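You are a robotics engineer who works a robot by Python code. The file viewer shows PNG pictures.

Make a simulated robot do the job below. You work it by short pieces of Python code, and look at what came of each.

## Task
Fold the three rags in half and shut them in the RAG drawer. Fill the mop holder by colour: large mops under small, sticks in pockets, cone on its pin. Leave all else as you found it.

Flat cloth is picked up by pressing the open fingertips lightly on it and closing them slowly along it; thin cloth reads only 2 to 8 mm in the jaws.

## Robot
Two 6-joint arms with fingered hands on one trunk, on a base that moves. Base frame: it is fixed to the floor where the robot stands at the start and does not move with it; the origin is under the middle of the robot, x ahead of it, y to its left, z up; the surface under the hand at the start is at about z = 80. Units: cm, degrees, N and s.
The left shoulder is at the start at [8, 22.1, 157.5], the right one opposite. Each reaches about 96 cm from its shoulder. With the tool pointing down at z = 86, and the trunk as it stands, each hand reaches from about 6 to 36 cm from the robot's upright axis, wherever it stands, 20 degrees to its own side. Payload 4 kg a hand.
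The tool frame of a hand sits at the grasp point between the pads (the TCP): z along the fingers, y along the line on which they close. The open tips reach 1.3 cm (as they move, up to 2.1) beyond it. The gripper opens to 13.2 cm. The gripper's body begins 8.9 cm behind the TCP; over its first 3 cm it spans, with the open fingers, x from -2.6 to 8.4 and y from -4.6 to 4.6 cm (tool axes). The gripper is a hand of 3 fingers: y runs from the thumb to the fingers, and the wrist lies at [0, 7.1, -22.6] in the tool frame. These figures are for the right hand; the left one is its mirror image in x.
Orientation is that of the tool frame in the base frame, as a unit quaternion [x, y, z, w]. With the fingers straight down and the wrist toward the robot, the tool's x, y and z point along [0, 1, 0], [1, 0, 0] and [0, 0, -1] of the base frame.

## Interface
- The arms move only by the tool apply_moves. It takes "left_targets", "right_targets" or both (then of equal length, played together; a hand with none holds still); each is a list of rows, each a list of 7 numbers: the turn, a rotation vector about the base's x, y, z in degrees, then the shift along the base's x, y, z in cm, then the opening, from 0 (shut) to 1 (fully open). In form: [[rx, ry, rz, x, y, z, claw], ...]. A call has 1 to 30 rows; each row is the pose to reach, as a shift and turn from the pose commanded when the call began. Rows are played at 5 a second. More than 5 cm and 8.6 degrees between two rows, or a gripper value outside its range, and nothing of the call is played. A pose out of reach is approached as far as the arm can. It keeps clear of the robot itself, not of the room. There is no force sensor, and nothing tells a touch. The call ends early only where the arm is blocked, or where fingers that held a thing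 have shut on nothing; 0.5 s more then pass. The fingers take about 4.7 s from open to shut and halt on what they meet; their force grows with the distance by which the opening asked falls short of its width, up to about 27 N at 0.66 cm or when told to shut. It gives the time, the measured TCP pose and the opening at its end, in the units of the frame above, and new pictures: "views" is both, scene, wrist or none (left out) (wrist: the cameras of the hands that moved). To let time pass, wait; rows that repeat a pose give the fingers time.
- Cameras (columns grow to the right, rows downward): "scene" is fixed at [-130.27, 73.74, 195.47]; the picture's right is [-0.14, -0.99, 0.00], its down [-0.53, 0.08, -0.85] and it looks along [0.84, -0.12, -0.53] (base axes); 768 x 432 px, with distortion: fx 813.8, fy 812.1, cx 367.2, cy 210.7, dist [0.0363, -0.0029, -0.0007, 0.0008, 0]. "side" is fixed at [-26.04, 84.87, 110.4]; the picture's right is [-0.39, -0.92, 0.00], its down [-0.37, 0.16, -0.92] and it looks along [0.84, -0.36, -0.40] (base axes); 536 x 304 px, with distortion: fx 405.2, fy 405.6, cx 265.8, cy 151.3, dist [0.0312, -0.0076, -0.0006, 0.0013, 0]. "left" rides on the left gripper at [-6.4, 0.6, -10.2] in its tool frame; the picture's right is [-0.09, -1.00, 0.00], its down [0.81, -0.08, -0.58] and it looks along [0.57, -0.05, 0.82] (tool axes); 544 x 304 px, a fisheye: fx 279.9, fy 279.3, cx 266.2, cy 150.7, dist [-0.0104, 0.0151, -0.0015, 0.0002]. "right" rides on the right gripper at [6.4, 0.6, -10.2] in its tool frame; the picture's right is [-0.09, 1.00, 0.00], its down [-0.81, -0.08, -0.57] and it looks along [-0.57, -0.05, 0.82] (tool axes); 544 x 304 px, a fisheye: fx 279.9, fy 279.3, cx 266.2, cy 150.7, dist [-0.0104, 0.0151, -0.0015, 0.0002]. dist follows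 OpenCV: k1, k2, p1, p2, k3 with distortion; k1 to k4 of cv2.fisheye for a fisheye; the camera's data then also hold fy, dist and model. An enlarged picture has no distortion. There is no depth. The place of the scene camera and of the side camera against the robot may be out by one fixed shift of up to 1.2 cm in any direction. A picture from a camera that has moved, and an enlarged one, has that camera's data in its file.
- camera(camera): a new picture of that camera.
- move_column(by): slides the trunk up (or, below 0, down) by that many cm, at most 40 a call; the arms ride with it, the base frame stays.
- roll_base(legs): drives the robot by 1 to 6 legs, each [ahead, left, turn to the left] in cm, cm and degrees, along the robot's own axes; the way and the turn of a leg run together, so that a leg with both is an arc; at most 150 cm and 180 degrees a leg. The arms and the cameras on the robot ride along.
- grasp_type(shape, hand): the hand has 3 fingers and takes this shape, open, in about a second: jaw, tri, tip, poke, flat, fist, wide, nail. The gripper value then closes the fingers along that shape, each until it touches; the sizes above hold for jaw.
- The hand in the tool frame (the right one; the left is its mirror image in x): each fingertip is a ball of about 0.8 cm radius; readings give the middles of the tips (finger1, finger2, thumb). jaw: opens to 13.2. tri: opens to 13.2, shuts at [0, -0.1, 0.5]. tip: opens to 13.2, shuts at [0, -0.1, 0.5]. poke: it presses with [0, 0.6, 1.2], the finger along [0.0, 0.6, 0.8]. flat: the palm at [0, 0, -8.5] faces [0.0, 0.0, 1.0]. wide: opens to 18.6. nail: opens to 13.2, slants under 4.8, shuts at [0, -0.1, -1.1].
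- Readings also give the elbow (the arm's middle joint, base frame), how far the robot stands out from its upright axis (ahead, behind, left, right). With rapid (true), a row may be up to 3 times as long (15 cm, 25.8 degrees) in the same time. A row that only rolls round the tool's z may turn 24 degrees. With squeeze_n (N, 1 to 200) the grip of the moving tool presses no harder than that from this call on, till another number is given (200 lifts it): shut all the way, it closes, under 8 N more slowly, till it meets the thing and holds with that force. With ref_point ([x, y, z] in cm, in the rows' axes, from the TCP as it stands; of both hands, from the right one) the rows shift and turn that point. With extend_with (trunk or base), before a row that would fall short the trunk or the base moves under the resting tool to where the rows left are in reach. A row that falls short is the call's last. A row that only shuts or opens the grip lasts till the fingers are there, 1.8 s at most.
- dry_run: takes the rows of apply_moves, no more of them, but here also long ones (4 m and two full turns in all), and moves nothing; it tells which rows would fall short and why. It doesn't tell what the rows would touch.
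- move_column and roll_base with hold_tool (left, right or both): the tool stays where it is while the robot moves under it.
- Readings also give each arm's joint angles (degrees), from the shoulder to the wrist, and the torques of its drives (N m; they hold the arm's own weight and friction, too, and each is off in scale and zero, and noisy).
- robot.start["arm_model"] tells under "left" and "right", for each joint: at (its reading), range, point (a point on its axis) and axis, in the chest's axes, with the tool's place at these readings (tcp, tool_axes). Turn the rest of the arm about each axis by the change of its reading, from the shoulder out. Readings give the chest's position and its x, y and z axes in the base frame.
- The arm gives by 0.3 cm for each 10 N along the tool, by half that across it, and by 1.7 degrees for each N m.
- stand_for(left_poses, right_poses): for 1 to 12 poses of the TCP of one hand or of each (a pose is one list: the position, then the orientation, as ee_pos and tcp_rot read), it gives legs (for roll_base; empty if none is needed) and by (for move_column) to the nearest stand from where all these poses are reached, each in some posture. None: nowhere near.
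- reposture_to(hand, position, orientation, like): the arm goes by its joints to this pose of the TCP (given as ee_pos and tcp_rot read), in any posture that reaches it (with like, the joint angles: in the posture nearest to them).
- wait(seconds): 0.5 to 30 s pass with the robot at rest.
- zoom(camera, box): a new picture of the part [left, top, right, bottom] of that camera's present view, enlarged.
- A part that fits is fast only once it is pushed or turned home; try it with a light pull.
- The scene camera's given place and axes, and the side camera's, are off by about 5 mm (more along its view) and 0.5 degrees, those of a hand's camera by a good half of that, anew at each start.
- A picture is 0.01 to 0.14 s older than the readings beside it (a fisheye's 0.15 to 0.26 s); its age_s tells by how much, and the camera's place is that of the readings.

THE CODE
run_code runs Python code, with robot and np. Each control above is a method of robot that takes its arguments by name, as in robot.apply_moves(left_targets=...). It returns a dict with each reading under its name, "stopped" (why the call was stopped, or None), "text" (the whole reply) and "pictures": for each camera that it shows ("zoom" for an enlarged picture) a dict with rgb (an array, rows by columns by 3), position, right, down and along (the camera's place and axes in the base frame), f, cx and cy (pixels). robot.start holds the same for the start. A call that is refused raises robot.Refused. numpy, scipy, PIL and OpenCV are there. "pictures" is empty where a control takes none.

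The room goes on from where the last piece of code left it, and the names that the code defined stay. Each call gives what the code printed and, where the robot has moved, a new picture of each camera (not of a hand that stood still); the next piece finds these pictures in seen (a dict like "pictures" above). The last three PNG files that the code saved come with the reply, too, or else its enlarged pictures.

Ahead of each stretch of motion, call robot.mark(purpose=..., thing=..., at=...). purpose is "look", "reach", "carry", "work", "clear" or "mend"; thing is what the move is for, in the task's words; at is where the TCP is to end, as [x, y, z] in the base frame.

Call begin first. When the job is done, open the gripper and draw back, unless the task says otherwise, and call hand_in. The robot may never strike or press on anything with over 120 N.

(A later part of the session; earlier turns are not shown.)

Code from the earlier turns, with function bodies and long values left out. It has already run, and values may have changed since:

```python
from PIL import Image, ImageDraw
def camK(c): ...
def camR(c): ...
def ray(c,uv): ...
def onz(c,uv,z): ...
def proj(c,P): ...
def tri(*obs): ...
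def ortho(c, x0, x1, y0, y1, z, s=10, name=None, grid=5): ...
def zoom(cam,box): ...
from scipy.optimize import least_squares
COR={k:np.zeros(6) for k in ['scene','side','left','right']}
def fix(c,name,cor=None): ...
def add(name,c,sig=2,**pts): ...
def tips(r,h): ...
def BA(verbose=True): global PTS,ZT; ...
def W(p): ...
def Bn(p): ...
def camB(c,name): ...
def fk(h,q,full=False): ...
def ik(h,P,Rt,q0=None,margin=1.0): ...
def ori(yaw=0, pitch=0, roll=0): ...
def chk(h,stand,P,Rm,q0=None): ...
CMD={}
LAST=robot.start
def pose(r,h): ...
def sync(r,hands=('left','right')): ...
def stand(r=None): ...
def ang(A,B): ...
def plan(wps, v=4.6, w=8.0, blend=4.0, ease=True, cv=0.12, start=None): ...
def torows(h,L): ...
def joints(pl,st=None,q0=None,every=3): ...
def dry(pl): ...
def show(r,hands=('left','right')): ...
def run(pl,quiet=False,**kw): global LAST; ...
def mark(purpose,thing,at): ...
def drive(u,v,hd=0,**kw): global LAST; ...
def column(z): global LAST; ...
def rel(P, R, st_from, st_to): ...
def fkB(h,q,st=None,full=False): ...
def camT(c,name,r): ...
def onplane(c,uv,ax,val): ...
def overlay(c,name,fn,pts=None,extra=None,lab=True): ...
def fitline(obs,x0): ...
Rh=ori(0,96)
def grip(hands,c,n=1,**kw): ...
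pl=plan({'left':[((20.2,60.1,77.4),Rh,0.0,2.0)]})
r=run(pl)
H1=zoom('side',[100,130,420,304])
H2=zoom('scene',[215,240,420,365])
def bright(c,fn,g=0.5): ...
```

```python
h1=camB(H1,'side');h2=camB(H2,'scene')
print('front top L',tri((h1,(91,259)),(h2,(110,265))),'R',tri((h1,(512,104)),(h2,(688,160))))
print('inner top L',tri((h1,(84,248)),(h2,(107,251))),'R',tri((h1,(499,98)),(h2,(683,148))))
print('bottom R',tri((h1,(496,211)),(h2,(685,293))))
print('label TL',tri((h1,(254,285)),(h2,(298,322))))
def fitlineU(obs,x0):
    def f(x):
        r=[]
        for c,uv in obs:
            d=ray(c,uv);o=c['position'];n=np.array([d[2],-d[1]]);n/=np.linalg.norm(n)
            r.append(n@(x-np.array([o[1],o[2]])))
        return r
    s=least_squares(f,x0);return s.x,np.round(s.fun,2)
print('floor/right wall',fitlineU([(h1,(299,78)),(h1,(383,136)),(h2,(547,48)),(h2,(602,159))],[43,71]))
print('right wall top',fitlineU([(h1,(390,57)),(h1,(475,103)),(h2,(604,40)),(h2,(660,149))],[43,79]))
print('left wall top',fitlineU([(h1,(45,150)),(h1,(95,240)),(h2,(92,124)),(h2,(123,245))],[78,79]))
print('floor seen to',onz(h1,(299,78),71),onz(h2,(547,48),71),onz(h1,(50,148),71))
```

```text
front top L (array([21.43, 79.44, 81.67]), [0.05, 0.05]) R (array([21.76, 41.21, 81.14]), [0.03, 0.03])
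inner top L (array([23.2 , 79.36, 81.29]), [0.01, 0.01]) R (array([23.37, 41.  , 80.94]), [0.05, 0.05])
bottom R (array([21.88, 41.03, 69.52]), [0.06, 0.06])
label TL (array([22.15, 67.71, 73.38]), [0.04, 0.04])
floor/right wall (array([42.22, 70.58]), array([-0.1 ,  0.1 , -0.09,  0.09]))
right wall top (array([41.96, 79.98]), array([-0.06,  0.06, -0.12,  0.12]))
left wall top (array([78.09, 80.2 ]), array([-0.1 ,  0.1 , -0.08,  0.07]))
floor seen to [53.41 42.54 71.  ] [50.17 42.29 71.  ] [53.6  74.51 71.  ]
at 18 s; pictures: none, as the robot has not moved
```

```python
mark('work','RAG drawer',(15.2,60.1,77.4))
r=run(plan({'left':[((15.2,60.1,77.4),Rh,0.0,1.3)]}),squeeze_n=12)
H1=zoom('side',[100,130,440,304]);H2=zoom('scene',[215,240,430,385])
bright(H1,'a.png',.5);bright(H2,'b.png',.6)
```

```text
left P [15.23 60.19 77.29] dP [ 0.03  0.09 -0.11] dang 0.4 w 0.0 q [77.7, -7.0, 0.0, 69.4, 62.8, -65.3, -107.7] tq [1.23, 4.74, 0.65, 4.41, 0.79, -0.62, -0.04]
t 20.1 stand [-22.12  10.67 139.     0.3 ] stopped None
at 20 s; pictures: scene, left, side, a.png, b.png
```

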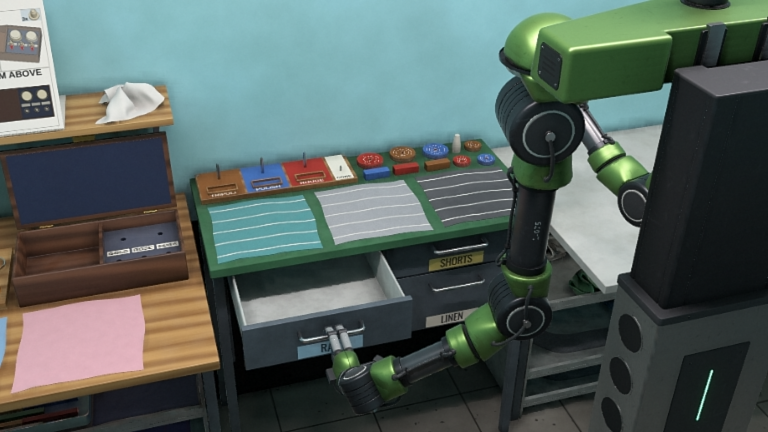

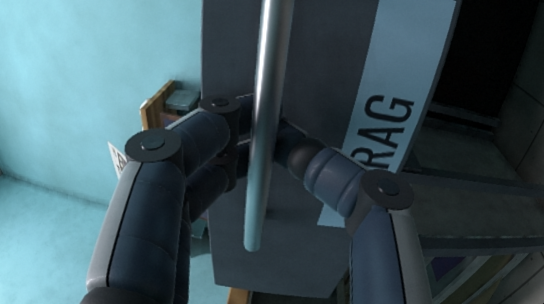

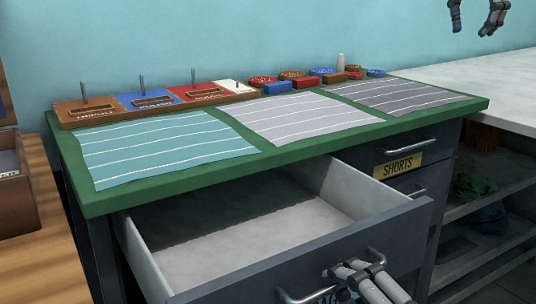

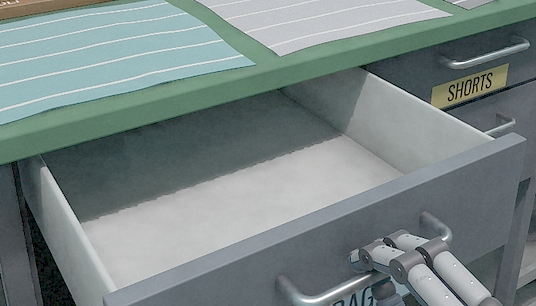

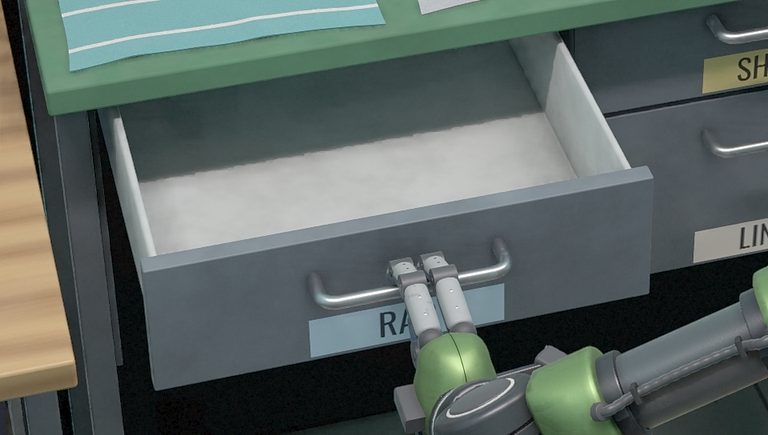

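```python
mark('work','RAG drawer',(11.7,60.1,77.4))
r=run(plan({'left':[((11.7,60.1,77.4),Rh,0.0,1.0)]}))
H1=zoom('side',[100,130,460,304]);H2=zoom('scene',[215,240,440,395])
bright(H1,'a.png',.5);bright(H2,'b.png',.6)
```

```text
left P [11.77 60.19 77.28] dP [ 0.07  0.09 -0.12] dang 0.4 w 0.0 q [84.8, -7.7, 0.0, 70.1, 60.7, -70.9, -110.9] tq [1.36, 5.33, 0.76, 3.68, 0.72, -0.65, -0.04]
t 21.4 stand [-22.12  10.67 139.     0.3 ] stopped None
at 21 s; pictures: scene, left, side, a.png, b.png
```

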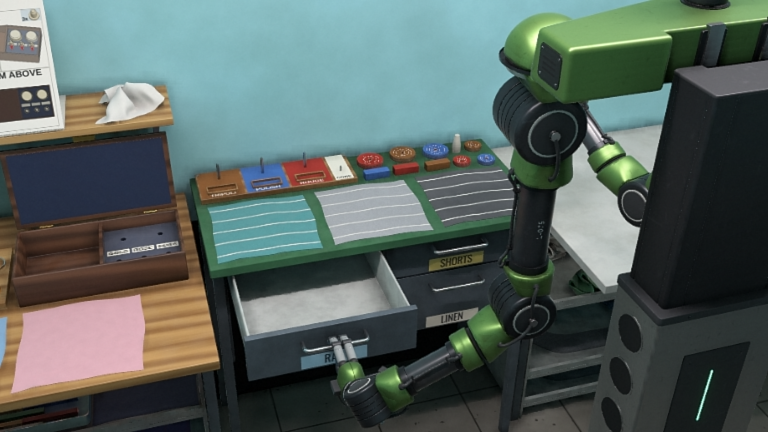

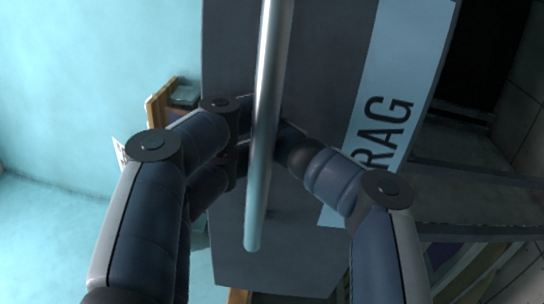

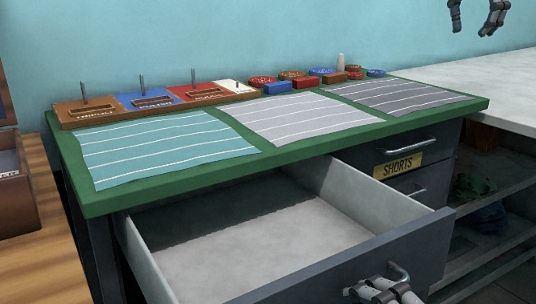

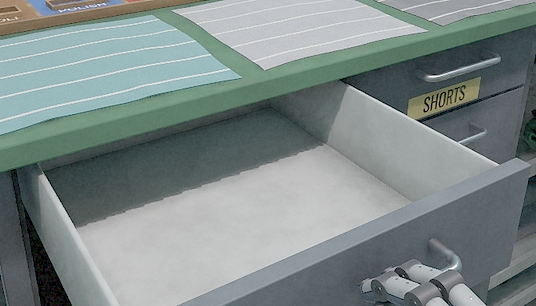

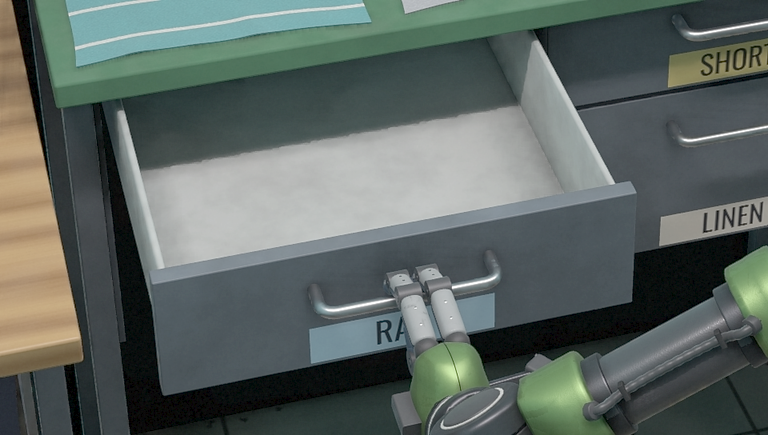

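```python
DR0=zoom('right',[60,20,330,240])
ortho(camB(DR0,'right'),34,66,-4,29,84.14,18,'a.png',grid=2)
RLr=ori(-176);RRr=ori(176)
st=stand()
PLd=np.array([50.45,21.9,86.4]);PRd=np.array([49.95,2.9,86.4])
qb=chk('left',st,PLd+[-1,1.5,8],RLr,[-12,35,0,70,-10,-60,-165])[0]
Pa=np.array([5.5,58.5,90]);Ra=ori(-8,90,0)
qa=chk('left',st,Pa,Ra,LAST['left_joint angles'])[0];print(qa,qb)
wl=[fkB('left',qa+(qb-qa)*f) for f in (0.25,0.5,0.75,1)]
print([w[0] for w in wl])
```

```text
[  96.44  -19.82    0.    106.92   50.39  -88.25 -102.63] [ -10.25   33.32    0.     74.85   -9.46  -69.38 -165.81]
[array([15.18, 56.88, 85.57]), array([26.85, 52.32, 84.12]), array([39.62, 41.98, 86.79]), array([49.45, 23.4 , 94.4 ])]
at 21 s; pictures: a.png
```

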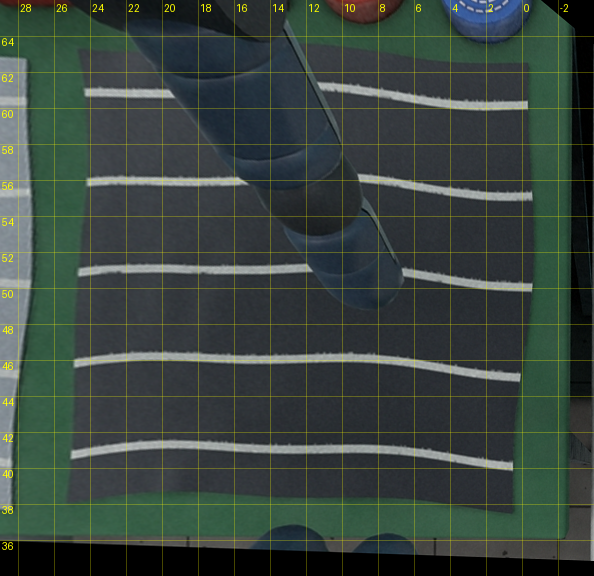

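```python
PLd=np.array([50.75,21.7,86.3]);PRd=np.array([50.0,2.5,86.3])
mark('clear','RAG drawer handle',(6,60.1,78))
r=grip(['left'],0.24,squeeze_n=200)
Pr0=CMD['right'][0].copy();Rr0=CMD['right'][1]
L=[((6.0,60.1,78),Rh,0.3),((5.5,58.5,89),ori(-8,88),0.38),((16,54.5,94),wl[0][1],0.38),((28,48,95),wl[1][1],0.38),((40,37,95),wl[2][1],0.38),(PLd+[-.5,0.7,6],RLr,0.38),(PLd,RLr,0.38,2.5)]
R_=[(Pr0,Rr0,0.38)]*4+[(Pr0+[3,0.3,-1],Rr0,0.38),(PRd+[-.5,0,6],RRr,0.38),(PRd,RRr,0.38,2.5)]
p1=plan({'left':L,'right':R_})
joints(p1);dry(p1)
```

```text
left P [11.69 60.17 77.29] dP [-0.01  0.07 -0.11] dang 0.3 w 3.01 q [84.9, -7.8, 0.0, 70.2, 60.7, -70.9, -111.0] tq [0.57, 5.92, 0.7, 3.87, 0.87, -0.38, 0.08]
t 22.4 stand [-22.12  10.66 139.     0.3 ] stopped None
left 30 rows maxerr 0.00 maxstep 14 min [ -12.  -19.   58.  -12.  -94. -164.] max [  96.   35.  115.   59.  -55. -104.] end [ -12.   35.   58.  -12.  -55. -161.]
right 30 rows maxerr 0.00 maxstep 4 min [ -15.   24.   60.  -14.  -85. -163.] max [ -14.   34.   98.  -13.  -56. -158.] end [ -14.   34.   60.  -14.  -56. -158.]
every row is in reach
left fingertips at the last pose, as now bent (base frame): [[44.1, 30.2, 85.7], [44.7, 27.9, 85.7], [49.1, 30.1, 85.8]]
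right fingertips at the last pose, as now bent (base frame): [[45.7, 8.9, 85.7], [45.5, 11.2, 85.6], [52.6, 10.7, 85.8]]
at 22 s; pictures: scene, left, side
```

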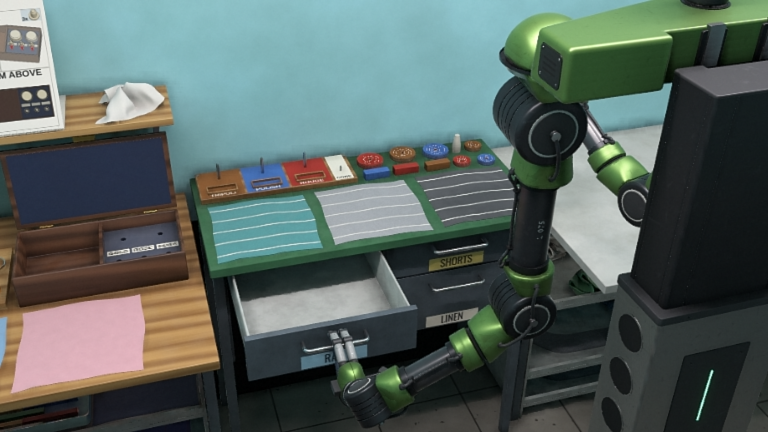

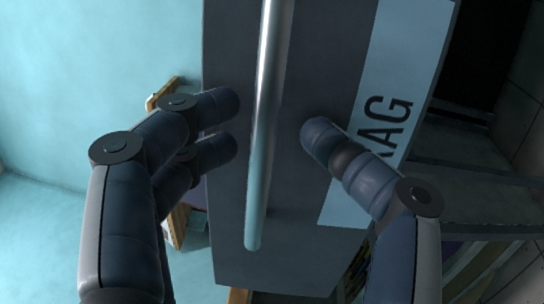

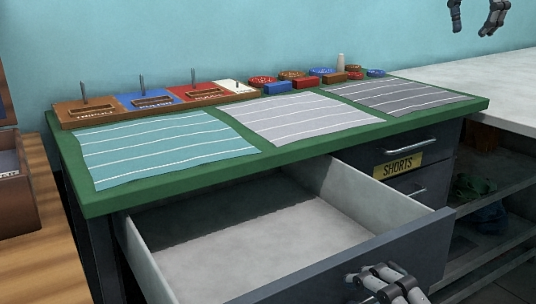

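```python
def spheres(h,P,R,c,q=None,st=None):
    w=13.2*c;m=1 if h=='right' else -1;S=[]
    for x in(-1.2,1.2):
        S+=[('tip',(x,w/2+.8,.5),.8),('k1',(x,2.7+.27*w,-2.1),1.0),('k2',(x,min(3.7+.23*w,5.3),-4.9),1.25),('root',(x,3.5,-8),1.2)]
    S+=[('tip',(0,-w/2-.95,.4),.8),('k1',(0,-2.6-.3*w,-1.9),.95),('k2',(0,-min(3.7+.33*w,6),-4.9),1.35),('root',(0,-3.5,-8),1.2)]
    S+=[('body',(0,1.3,-11.5),3.4),('body',(0,-1.3,-11.5),3.4),('cam',(6.6*m,.6,-10.8),2.1),('box',(-4.5*m,0,-12),1.9),('flange',(0,2.6,-17.3),4.2),('wrist',(0,7.1,-22.6),6.0)]
    out=[(n,P+R@np.array(p),r) for n,p,r in S]
    if q is not None:
        _,_,pts=fkB(h,q,st,True)
        out+=[('elbow',pts[3],7.)]+[('forearm',pts[4]+(pts[5]-pts[4])*f,5.) for f in(0,.33,.66)]
    return out
BOX={'top':([36.1,-2.6,81.6],[80,83.4,84.0]),'cab':([39.8,-1,50],[80,82,81.6]),'wall':([80.3,-200,0],[200,200,300]),'white':([9,-120,76],[80,-3.6,80]),'wood':([9,85,76],[80,200,80]),'jbox':([38,86.5,80],[66,130,90]),'lid':([58,86.5,80],[80,130,120]),
     'dfront':([13.3,41,69.5],[14.9,79.4,81.3]),'dR':([14.9,41,70],[40,42.2,80.1]),'dL':([14.9,78,70],[40,79.2,80.1]),'dfloor':([14.9,41,69],[40,79,70.6]),'holder':([66,40,84],[79,82.5,85.55])}
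def clear(pl,st=None,q0=None,thr=1.0,skip=()):
    st=stand() if st is None else st
    for h,L in pl.items():
        q=np.array(LAST[h+'_joint angles'] if q0 is None else q0[h]);best={}
        for i,(p,R,c) in enumerate(L):
            q,e=chk(h,st,p,R,q)
            for n,x,r in spheres(h,p,R,c,q,st):
                for b,(lo,hi) in BOX.items():
                    if b in skip: continue
                    d=np.linalg.norm(np.maximum(0,np.maximum(np.array(lo)-x,x-np.array(hi))))-r
                    if d<thr and d<best.get((n,b),(9,))[0]: best[(n,b)]=(round(float(d),1),i)
        print(h,'near:',best)
clear(p1,thr=2.5)
```

```text
left near: {('tip', 'top'): (1.0, 29)}
right near: {('tip', 'top'): (1.0, 29)}
at 22 s; pictures: none, as the robot has not moved
```

```python
mark('reach','dark grey rag',PLd)
r=run(p1)
print(r['left_fingertips'],r['right_fingertips'])
I1=zoom('scene',[400,150,560,240]);I2=zoom('side',[320,60,490,135])
```

```text
left P [50.75 21.73 86.2 ] dP [-0.    0.03 -0.1 ] dang 0.2 w 4.9 q [-11.6, 34.0, 0.0, 60.7, -11.9, -56.2, -161.3] tq [1.08, 21.74, 0.52, 5.11, -0.13, 0.54, -0.02]
right P [50.04  2.4  86.16] dP [ 0.04 -0.1  -0.14] dang 0.3 w 5.04 q [-13.9, 33.6, 0.0, 61.2, -13.6, -57.0, -158.5] tq [-0.2, 20.66, -0.11, 7.77, -0.11, 0.42, -0.01]
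t 29.5 stand [-22.12  10.67 139.     0.3 ] stopped None
[[-1.24, 3.36, 0.61], [1.28, 3.29, 0.48], [-0.03, -3.47, 0.4]] [[1.18, 3.48, 0.55], [-1.16, 3.43, 0.58], [-0.03, -3.52, 0.41]]
at 30 s; pictures: scene, right, left, side, 061_zoom.png, 062_zoom.png
```

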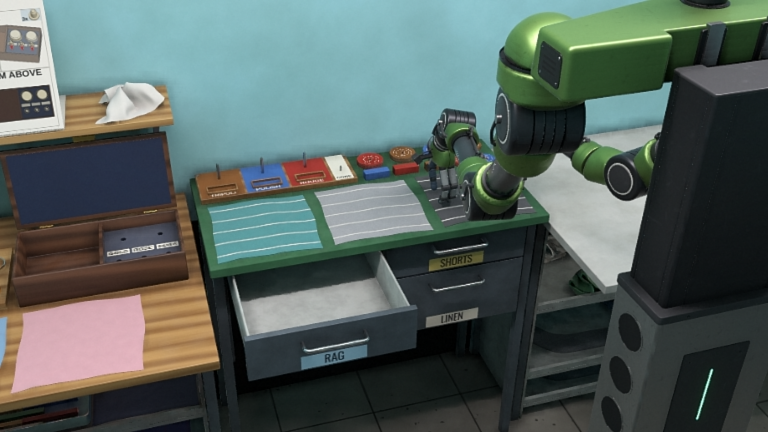

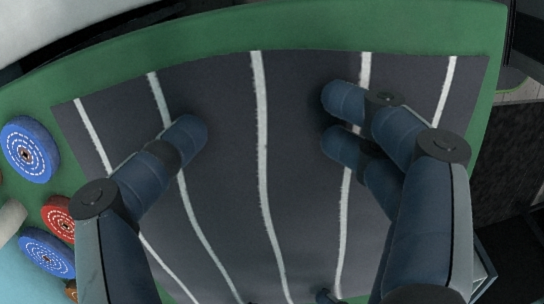

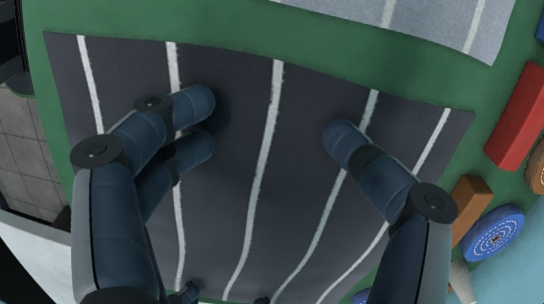

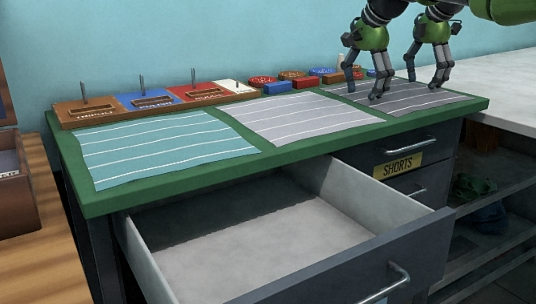

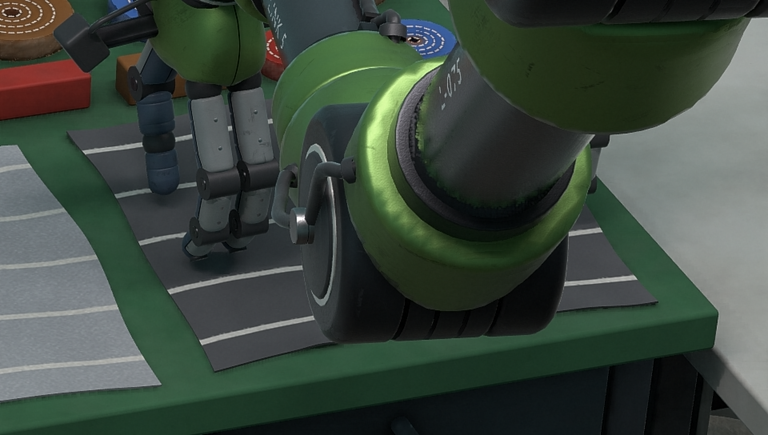

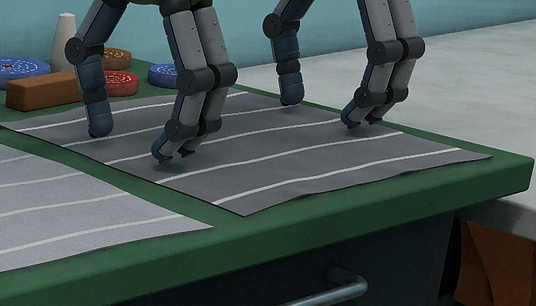

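```python
cl,cr=seen['left'],seen['right']
add('right',cr,0.8,d_fr=(50,107),d_nr=(489,57),sB=(25,155))
add('left',cl,0.8,d_nl=(43,31),d_fl=(476,113),g_fr=(492,66),lB=(497,238))
BA(False);print(ZT,COR)
for n in ['d_fr','d_nr','d_nl','d_fl']: print(n,Bn(PTS[n]))
a=ortho(camB(cl,'left'),35,66,12,28,ZT,16,None,grid=2);b=ortho(camB(cr,'right'),35,66,-3,13,ZT,16,None,grid=2)
Image.fromarray(np.hstack([a,b])).save('a.png')
print(onz(camB(cl,'left'),[(279,61),(268,140)],ZT),onz(camB(cr,'right'),[(256,52),(263,140)],ZT))
```

```text
res side d_nr [-2.61  1.26]
res side d_fr [-2.77 -0.81]
84.15198730957013 {'scene': array([-0.24, -0.25, -0.37,  0.35,  0.3 ,  0.18]), 'side': array([-0.  ,  0.06,  0.14,  0.49,  0.34,  0.58]), 'left': array([-0.32, -0.  , -0.08, -0.08,  0.03, -0.13]), 'right': array([-0.08,  0.17, -0.09,  0.08,  0.08,  0.28])}
d_fr [62.36 -0.52 84.15]
d_nr [37.35  0.49 84.08]
d_nl [37.99 25.23 84.11]
d_fl [63.07 24.32 84.22]
[[50.82 24.48 84.15]
 [51.04 20.14 84.15]] [[49.96 -0.61 84.15]
 [50.41  3.97 84.15]]
at 30 s; pictures: a.png
```

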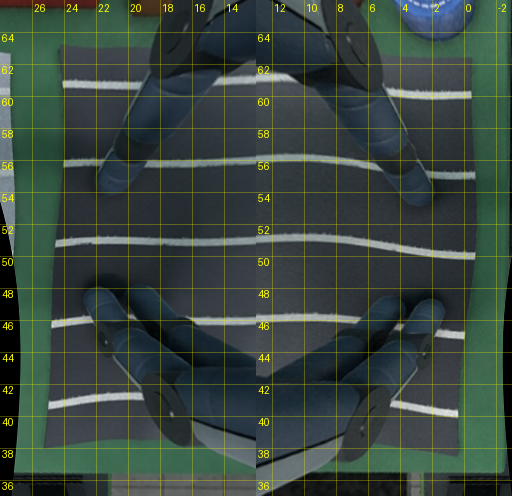

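```python
mark('reach','dark grey rag',(50.75,21.7,85.35))
r=run(plan({'left':[((50.75,21.7,85.35),None,None,0.5)],'right':[((50.0,2.5,85.35),None,None,0.5)]}))
print(r['left_fingertips'],r['right_fingertips'])
I2=zoom('side',[350,70,460,120])
```

```text
left P [50.7  21.82 85.45] dP [-0.05  0.12  0.1 ] dang 0.2 w 4.92 q [-11.5, 34.2, 0.0, 59.0, -12.1, -54.7, -161.1] tq [0.0, 20.13, 0.68, 4.04, 0.19, 0.4, 0.17]
right P [50.06  2.42 85.55] dP [ 0.06 -0.08  0.2 ] dang 0.4 w 5.06 q [-13.9, 34.1, 0.0, 59.3, -13.7, -55.8, -158.2] tq [-0.68, 19.02, -0.05, 5.67, 0.18, 0.66, 0.13]
t 30.9 stand [-22.12  10.67 139.01   0.3 ] stopped None
[[-1.21, 3.24, 0.51], [1.28, 3.29, 0.48], [-0.03, -3.47, 0.4]] [[1.18, 3.48, 0.55], [-1.2, 3.35, 0.53], [-0.03, -3.52, 0.41]]
at 31 s; pictures: scene, right, left, side, 065_zoom.png
```

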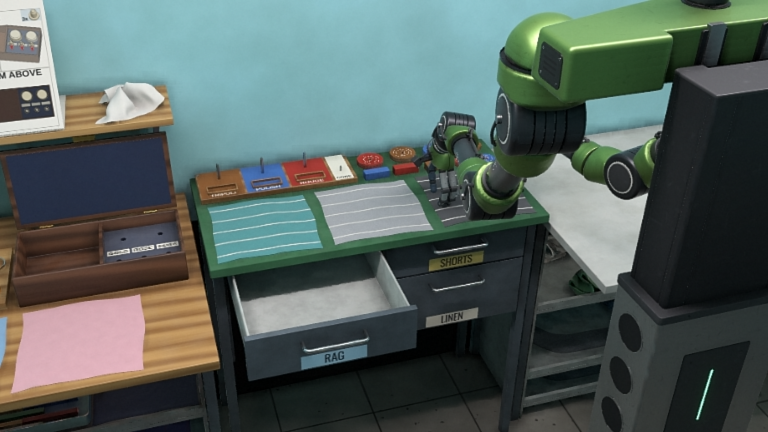

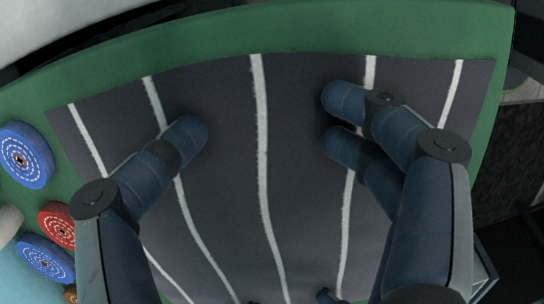

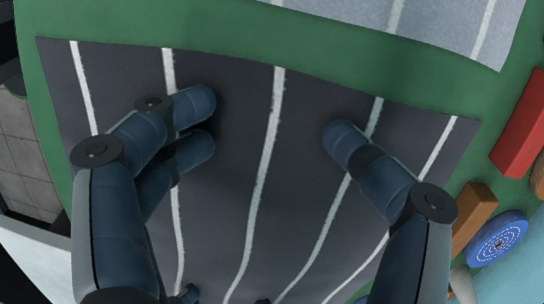

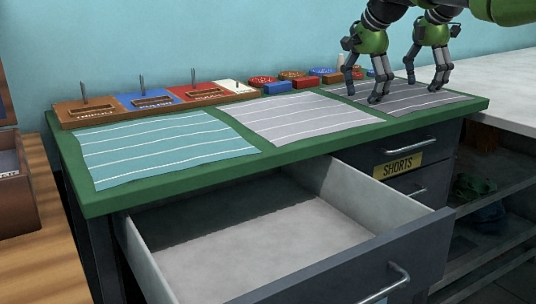

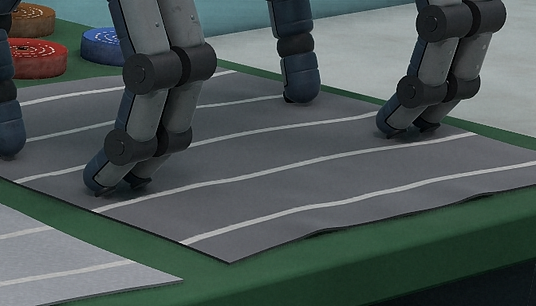

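```python
RLp=ori(-176,-1.3);RRp=ori(176,-1.3)
def pinch(PL,PR,c0=0.38):
    cs=[c0]+list(np.linspace(c0,0.0,11)[1:])+[0.0]
    return {'left':[[np.array(PL,float),RLp,c] for c in cs],'right':[[np.array(PR,float),RRp,c] for c in cs]}
mark('work','dark grey rag',(50.75,21.7,85.27))
r=run(pinch((50.75,21.7,85.25),(50.0,2.5,85.3)))
print(r['left_fingertips'],r['right_fingertips'])
I2=zoom('side',[320,60,490,135])
```

```text
left P [50.77 21.82 85.28] dP [0.02 0.12 0.03] dang 0.1 w 0.6 q [-11.4, 35.0, 0.0, 57.5, -11.6, -55.1, -161.4] tq [0.84, 18.88, 0.95, 4.6, -0.07, -0.07, 0.04]
right P [50.04  2.5  85.32] dP [ 0.04 -0.    0.02] dang 0.4 w 0.71 q [-13.8, 34.7, 0.0, 58.1, -13.1, -56.1, -158.4] tq [0.66, 18.67, -0.01, 6.74, -0.25, 0.34, -0.12]
t 36.9 stand [-22.12  10.67 139.     0.3 ] stopped None
[[-1.23, 0.47, 0.27], [1.23, 0.47, 0.3], [0.03, -0.43, 0.03]] [[1.18, 0.74, 0.23], [-1.2, 0.68, 0.2], [-0.02, -0.44, -0.03]]
at 37 s; pictures: scene, right, left, side, 068_zoom.png
```

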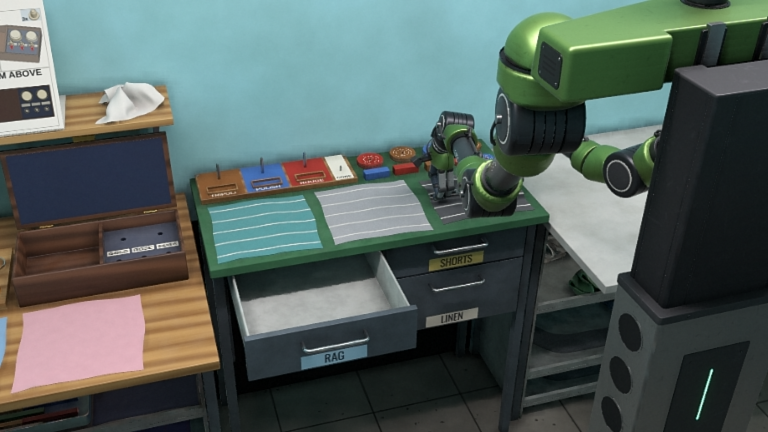

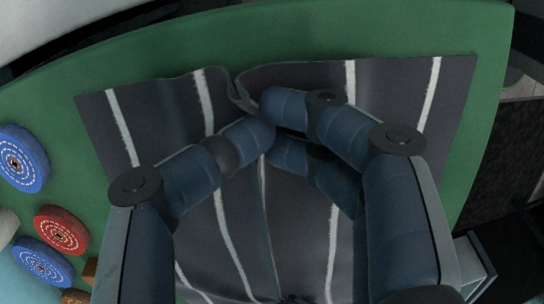

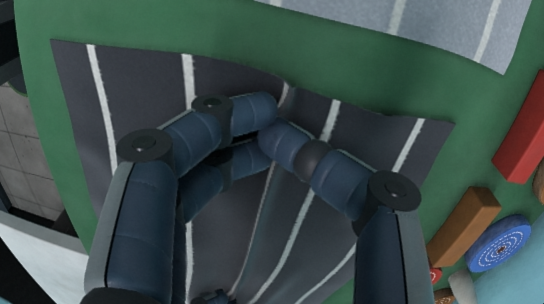

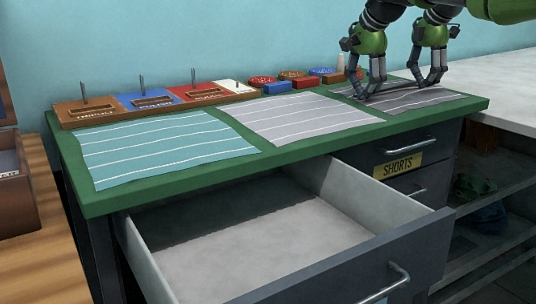

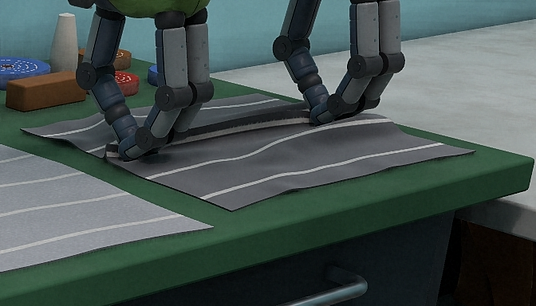

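```python
cl,cr=seen['left'],seen['right']
print(onz(camB(cl,'left'),[(52,39),(455,124)],ZT),onz(camB(cr,'right'),[(75,95),(477,55)],ZT))
J1=zoom('left',[170,40,380,220]);J2=zoom('right',[160,30,370,210])
```

```text
[[39.29 25.07 84.15]
 [60.77 23.74 84.15]] [[59.05 -0.81 84.15]
 [38.97  0.24 84.15]]
at 37 s; pictures: 070_zoom.png, 071_zoom.png
```

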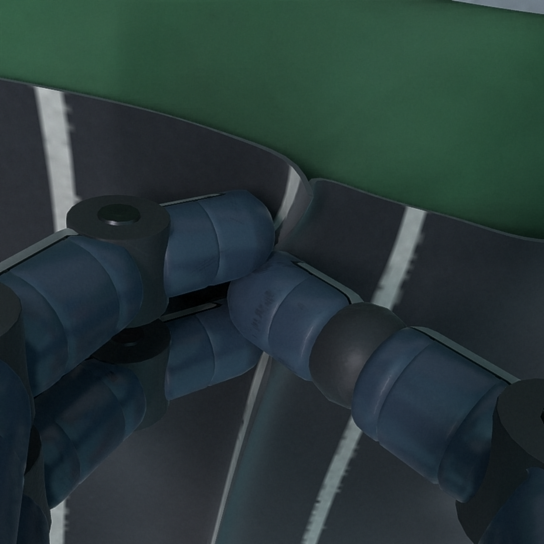

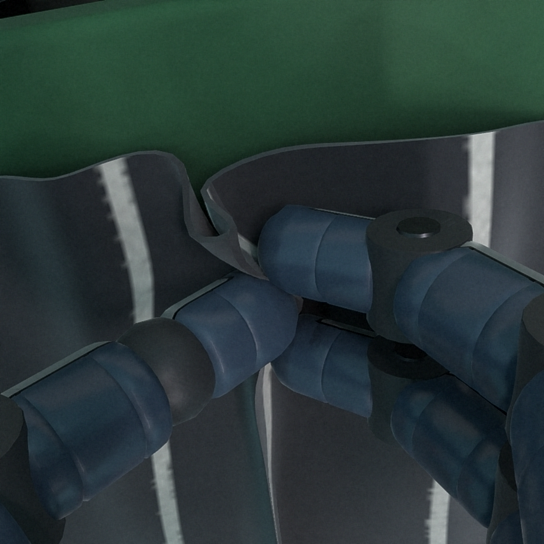

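```python
mark('work','dark grey rag',(50.0,21.8,100))
r=run(plan({'left':[((50.7,21.75,88.5),RLr,0,1.2),((50.0,21.85,100),RLr,0,2.5)],'right':[((50.0,2.45,88.5),RRr,0,1.2),((50.0,2.35,100),RRr,0,2.5)]}))
I2=zoom('side',[320,0,490,135])
```

```text
left P [50.04 21.95 99.93] dP [ 0.04  0.1  -0.07] dang 0.3 w 0.16 q [-11.5, 36.5, 0.0, 79.5, -10.1, -77.4, -165.9] tq [1.22, 21.83, 0.43, 5.36, -0.41, 0.41, -0.04]
right P [50.04  2.29 99.88] dP [ 0.04 -0.06 -0.12] dang 0.4 w 0.67 q [-13.8, 37.3, 0.0, 78.0, -11.6, -77.2, -163.5] tq [-0.21, 21.7, -0.15, 7.23, -0.36, 0.32, -0.02]
t 39.5 stand [-22.12  10.67 139.     0.3 ] stopped None
at 40 s; pictures: scene, right, left, side, 073_zoom.png
```

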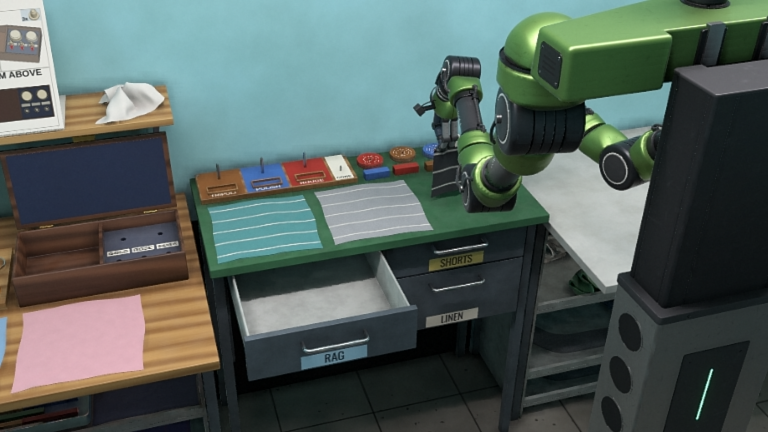

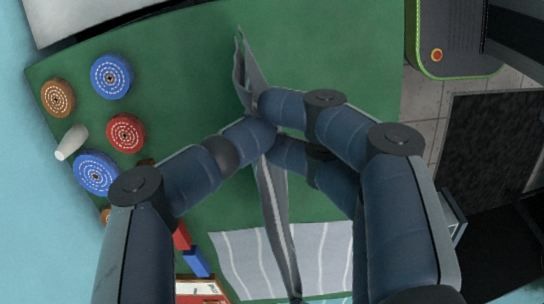

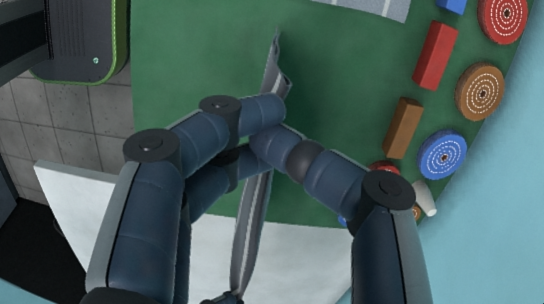

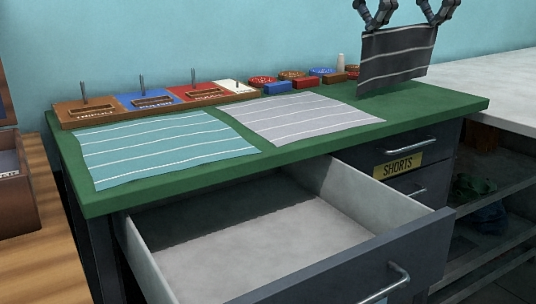

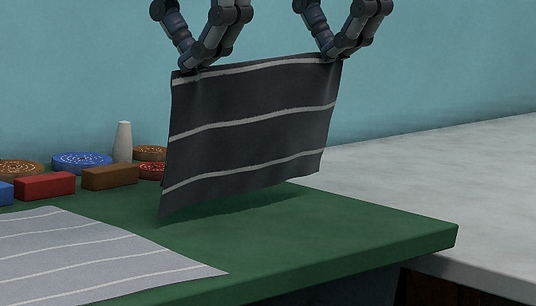

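```python
mark('carry','dark grey rag',(21.4,69.8,72.8))
r=drive(-21.8,59.3,0)
```

```text
left P [50.65 69.97 99.93] dP [0. 0. 0.] dang 0.0 w 0.16 q [-11.5, 36.4, 0.0, 79.7, -10.1, -77.4, -165.9] tq [0.66, 21.48, 0.56, 4.78, -0.3, 0.52, -0.01]
right P [50.59 50.29 99.89] dP [0. 0. 0.] dang 0.0 w 0.67 q [-13.8, 37.0, 0.0, 78.5, -11.6, -76.9, -163.5] tq [0.42, 21.24, -0.16, 7.22, -0.32, 0.44, -0.08]
t 43.2 stand [-21.14  58.89 139.    -0.2 ] stopped None
at 43 s; pictures: scene, right, left, side
```

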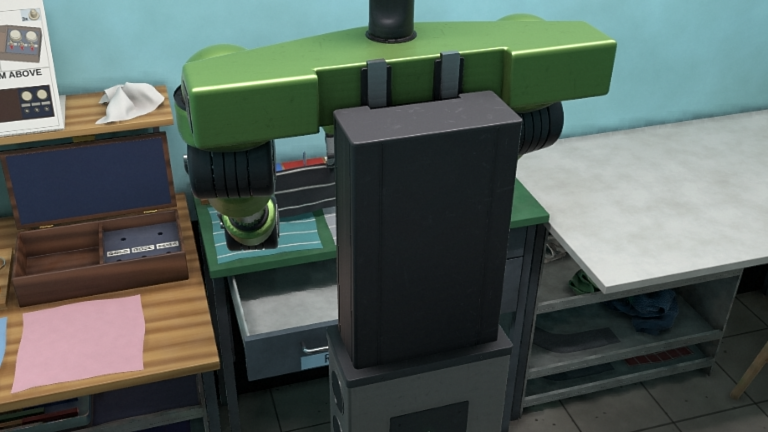

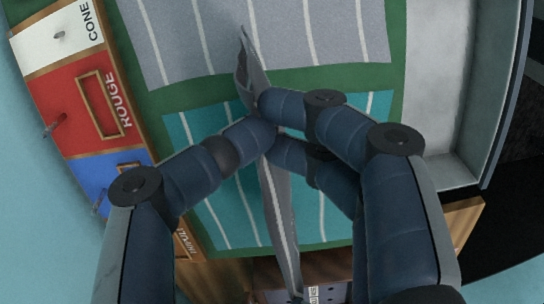

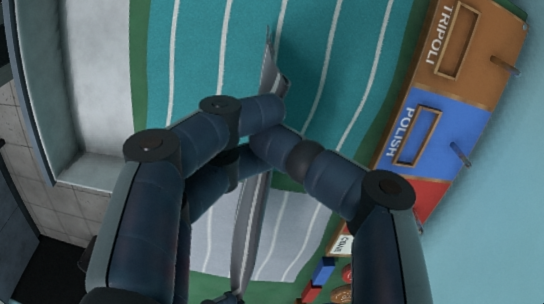

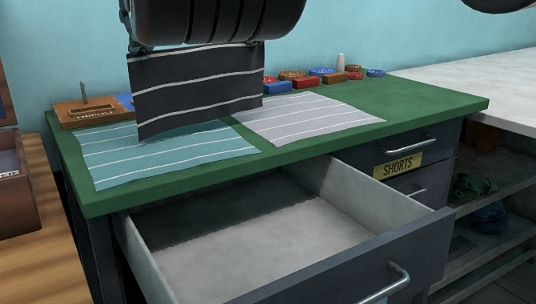

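```python
K1=zoom('left',[370,0,544,190]);K2=zoom('right',[0,0,180,180]);K3=zoom('side',[110,30,280,160])
def laypath(vL,vR,zf,ue=21.5,L=13.7):
    z0=zf+L
    pts=[((33.0,100),6,3.5),((33.0,z0+1.2),12,3.0),((29.3,z0-1.0),12,1.8),((24.3,zf+7.6),10,1.8),((ue,zf+2.3),6,1.5)]
    return {'left':[((u,vL,z),ori(-176,p),0,v) for (u,z),p,v in pts],'right':[((u,vR,z),ori(176,p),0,v) for (u,z),p,v in pts]}
wp=laypath(69.9,50.3,70.6)
p2=plan(wp,blend=3);joints(p2);clear(p2,thr=1.5);dry(p2)
print(np.array([a[0] for a in p2['left']])[:,[0,2]].T)
```

```text
left 22 rows maxerr 0.00 maxstep 9 min [ -25.  -15.   84.  -28.  -86. -166.] max [ -12.   33.  119.  -10.  -46. -138.] end [ -25.  -15.   99.  -28.  -46. -138.]
right 22 rows maxerr 0.00 maxstep 9 min [ -29.  -13.   83.  -31.  -86. -163.] max [ -15.   34.  118.  -12.  -48. -133.] end [ -29.  -13.   98.  -31.  -48. -133.]
left near: {('tip', 'dfloor'): (0.9, 21), ('k2', 'dfront'): (1.1, 21), ('root', 'dfront'): (1.0, 21)}
right near: {('tip', 'dfloor'): (0.9, 21), ('k2', 'dfront'): (1.1, 21), ('root', 'dfront'): (1.0, 21)}
every row is in reach
left fingertips at the last pose, as now bent (base frame): [[9.7, 73.5, 72.7], [10.3, 71.1, 72.7], [10.1, 72.3, 73.1]]
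right fingertips at the last pose, as now bent (base frame): [[12.8, 51.8, 72.5], [12.5, 54.2, 72.5], [13.7, 53.1, 72.9]]
[[48.76 45.31 41.86 38.41 35.06 33.26 33.   33.   33.   32.87 32.07 30.68 29.26 27.94 26.69 25.5  24.48 23.61 22.87 22.18 21.71 21.5 ]
 [99.94 99.95 99.96 99.98 99.9  98.5  95.77 92.81 89.85 87.07 85.2  84.11 83.06 81.89 80.64 79.37 78.08 76.79 75.49 74.18 73.29 72.9 ]]
at 43 s; pictures: scene, side, 077_zoom.png, 078_zoom.png, 079_zoom.png
```

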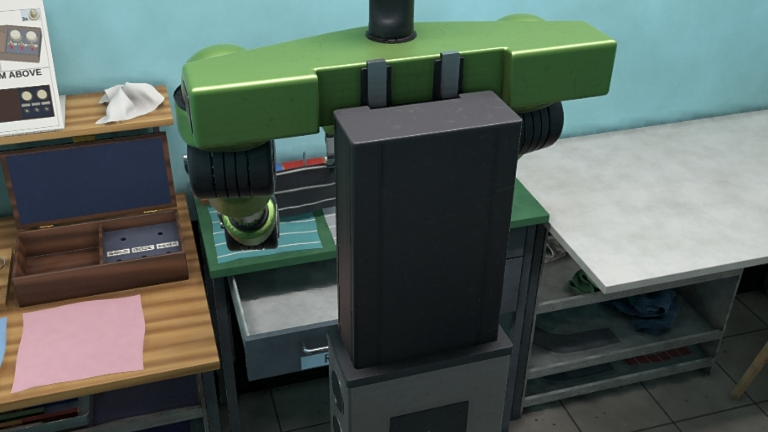

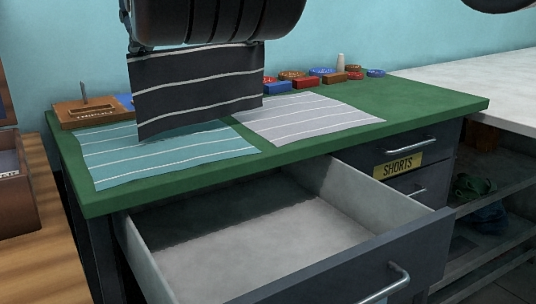

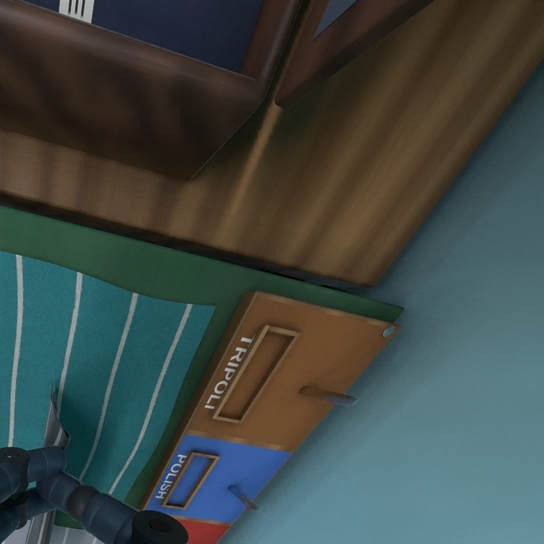

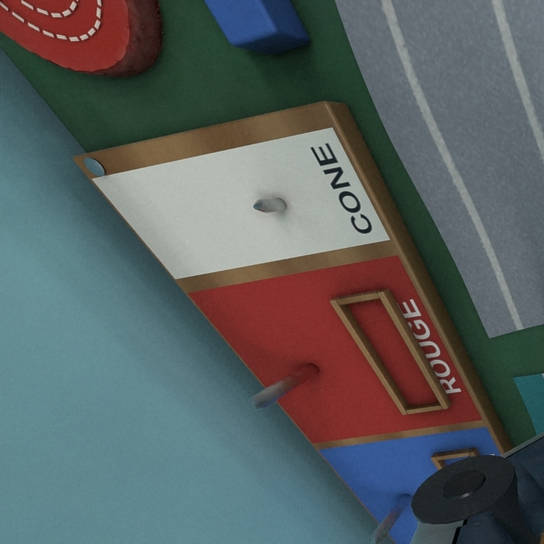

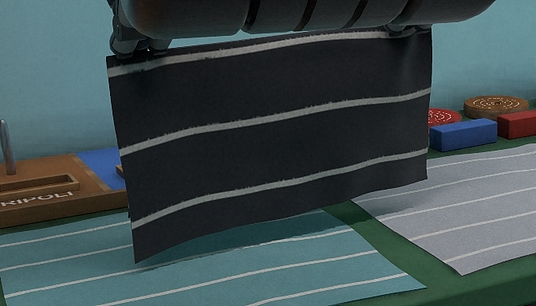

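```python
def laypath(vL,vR,zf,ue=21.5,L=13.7):
    z0=zf+L
    pts=[((36,101),4,3.2),((32.8,99),7,2.0),((33.0,z0+1.2),12,2.6),((29.3,z0-1.0),12,1.8),((24.3,zf+7.6),10,1.8),((ue,zf+2.3),6,1.5)]
    return {'left':[((u,vL,z),ori(-176,p),0,v) for (u,z),p,v in pts],'right':[((u,vR,z),ori(176,p),0,v) for (u,z),p,v in pts]}
p2=plan(laypath(69.9,50.3,70.6),blend=2.5);print(len(p2['left']))
r=run(p2)
I2=zoom('side',[110,130,430,304])
```

```text
24
left P [21.43 69.82 72.89] dP [-0.07 -0.08 -0.01] dang 0.3 w 0.16 q [-25.0, -14.8, 0.0, 99.1, -29.0, -45.6, -137.3] tq [0.21, 5.32, 0.64, 4.96, -0.48, 0.51, 0.04]
right P [21.43 50.22 72.93] dP [-0.07 -0.08  0.03] dang 0.2 w 0.67 q [-28.6, -13.2, 0.0, 97.8, -31.0, -47.8, -133.9] tq [0.38, 4.99, -0.14, 7.43, -0.29, 0.41, -0.04]
t 48.5 stand [-21.14  58.89 139.    -0.2 ] stopped None
at 48 s; pictures: scene, right, left, side, 083_zoom.png
```

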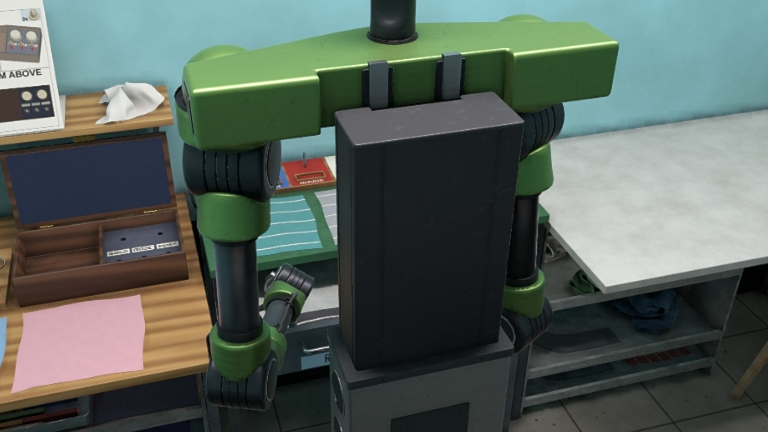

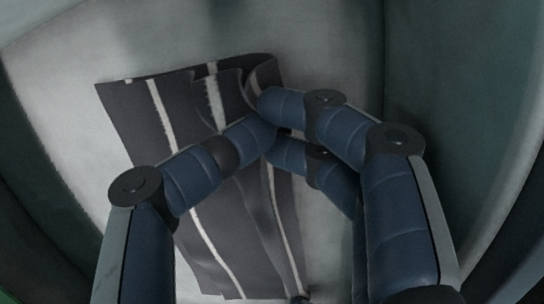

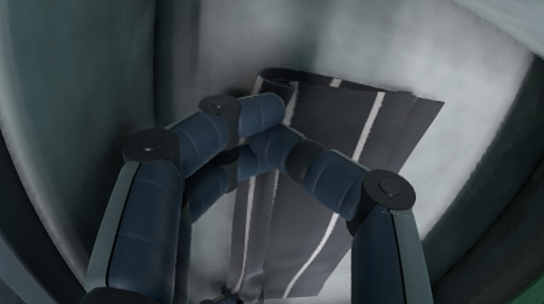

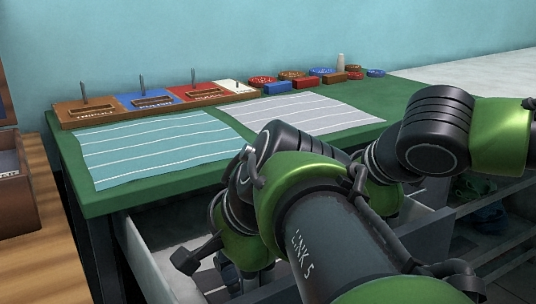

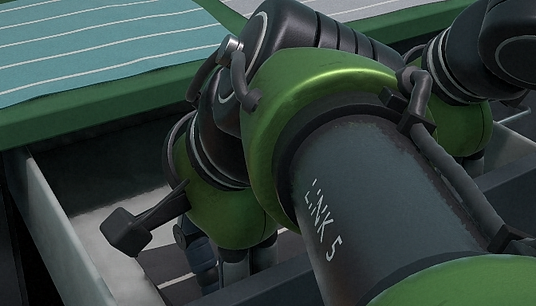

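```python
cl,cr=seen['left'],seen['right']
print(onz(camB(cl,'left'),[(445,102),(412,92)],70.7),onz(camB(cr,'right'),[(95,84),(123,79)],70.7))
J1=zoom('left',[230,40,460,270]);J2=zoom('right',[80,30,310,260])
bright(J1,'a.png',.7);bright(J2,'b.png',.7)
```

```text
[[32.5  72.02 70.7 ]
 [29.6  72.15 70.7 ]] [[31.   47.15 70.7 ]
 [28.9  47.3  70.7 ]]
at 48 s; pictures: a.png, b.png
```

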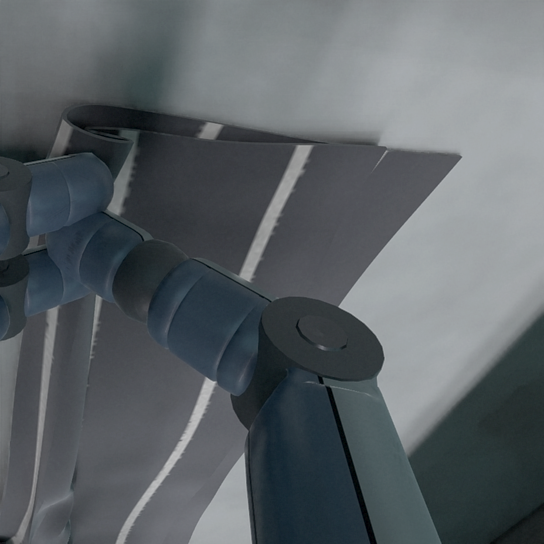

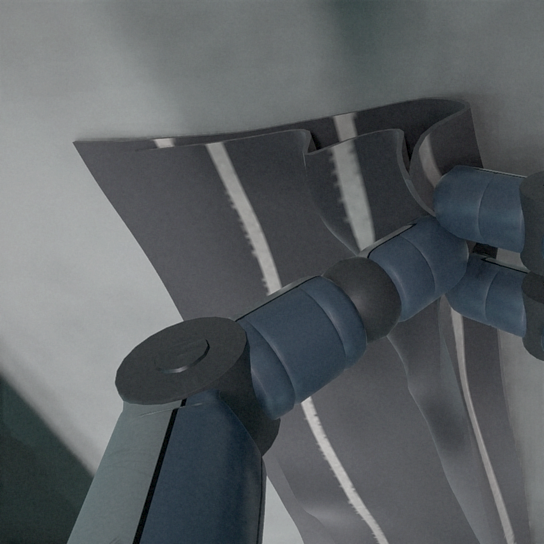

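```python
mark('carry','dark grey rag',(18.9,69.9,73.0))
p3=plan({'left':[((18.9,69.9,73.0),ori(-176,-22),0)],'right':[((18.9,50.3,73.0),ori(176,-22),0)]},w=6);joints(p3);clear(p3,thr=1.5)
r=run(p3)
J1=zoom('left',[230,40,460,270]);J2=zoom('right',[80,30,310,260])
bright(J1,'a.png',.7);bright(J2,'b.png',.7)
```

```text
left 7 rows maxerr 0.00 maxstep 5 min [ -24.  -14.   91.  -25.  -72. -156.] max [ -19.   -3.   99.   -8.  -48. -141.] end [ -19.   -3.   91.   -8.  -72. -156.]
right 7 rows maxerr 0.00 maxstep 5 min [ -28.  -12.   90.  -28.  -73. -153.] max [ -23.   -2.   98.  -10.  -50. -137.] end [ -23.   -2.   90.  -10.  -73. -153.]
left near: {('tip', 'dfloor'): (0.9, 6), ('k2', 'dfront'): (1.0, 2), ('root', 'dfront'): (1.1, 0), ('k1', 'dfront'): (1.2, 6)}
right near: {('tip', 'dfloor'): (0.9, 6), ('k2', 'dfront'): (1.0, 2), ('root', 'dfront'): (1.1, 0), ('k1', 'dfront'): (1.2, 6)}
left P [18.87 69.88 72.97] dP [-0.03 -0.02 -0.03] dang 0.2 w 0.16 q [-19.0, -3.3, 0.0, 91.7, -8.7, -72.1, -155.6] tq [1.1, 8.42, 0.93, 4.95, -0.06, 0.2, 0.02]
right P [18.89 50.22 73.01] dP [-0.01 -0.08  0.01] dang 0.2 w 0.64 q [-22.2, -1.7, 0.0, 90.1, -9.6, -72.9, -153.0] tq [-0.16, 9.09, -0.12, 6.82, -0.04, -0.14, -0.04]
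t 51.2 stand [-21.14  58.89 139.    -0.2 ] stopped None
at 51 s; pictures: scene, right, left, side, a.png, b.png
```

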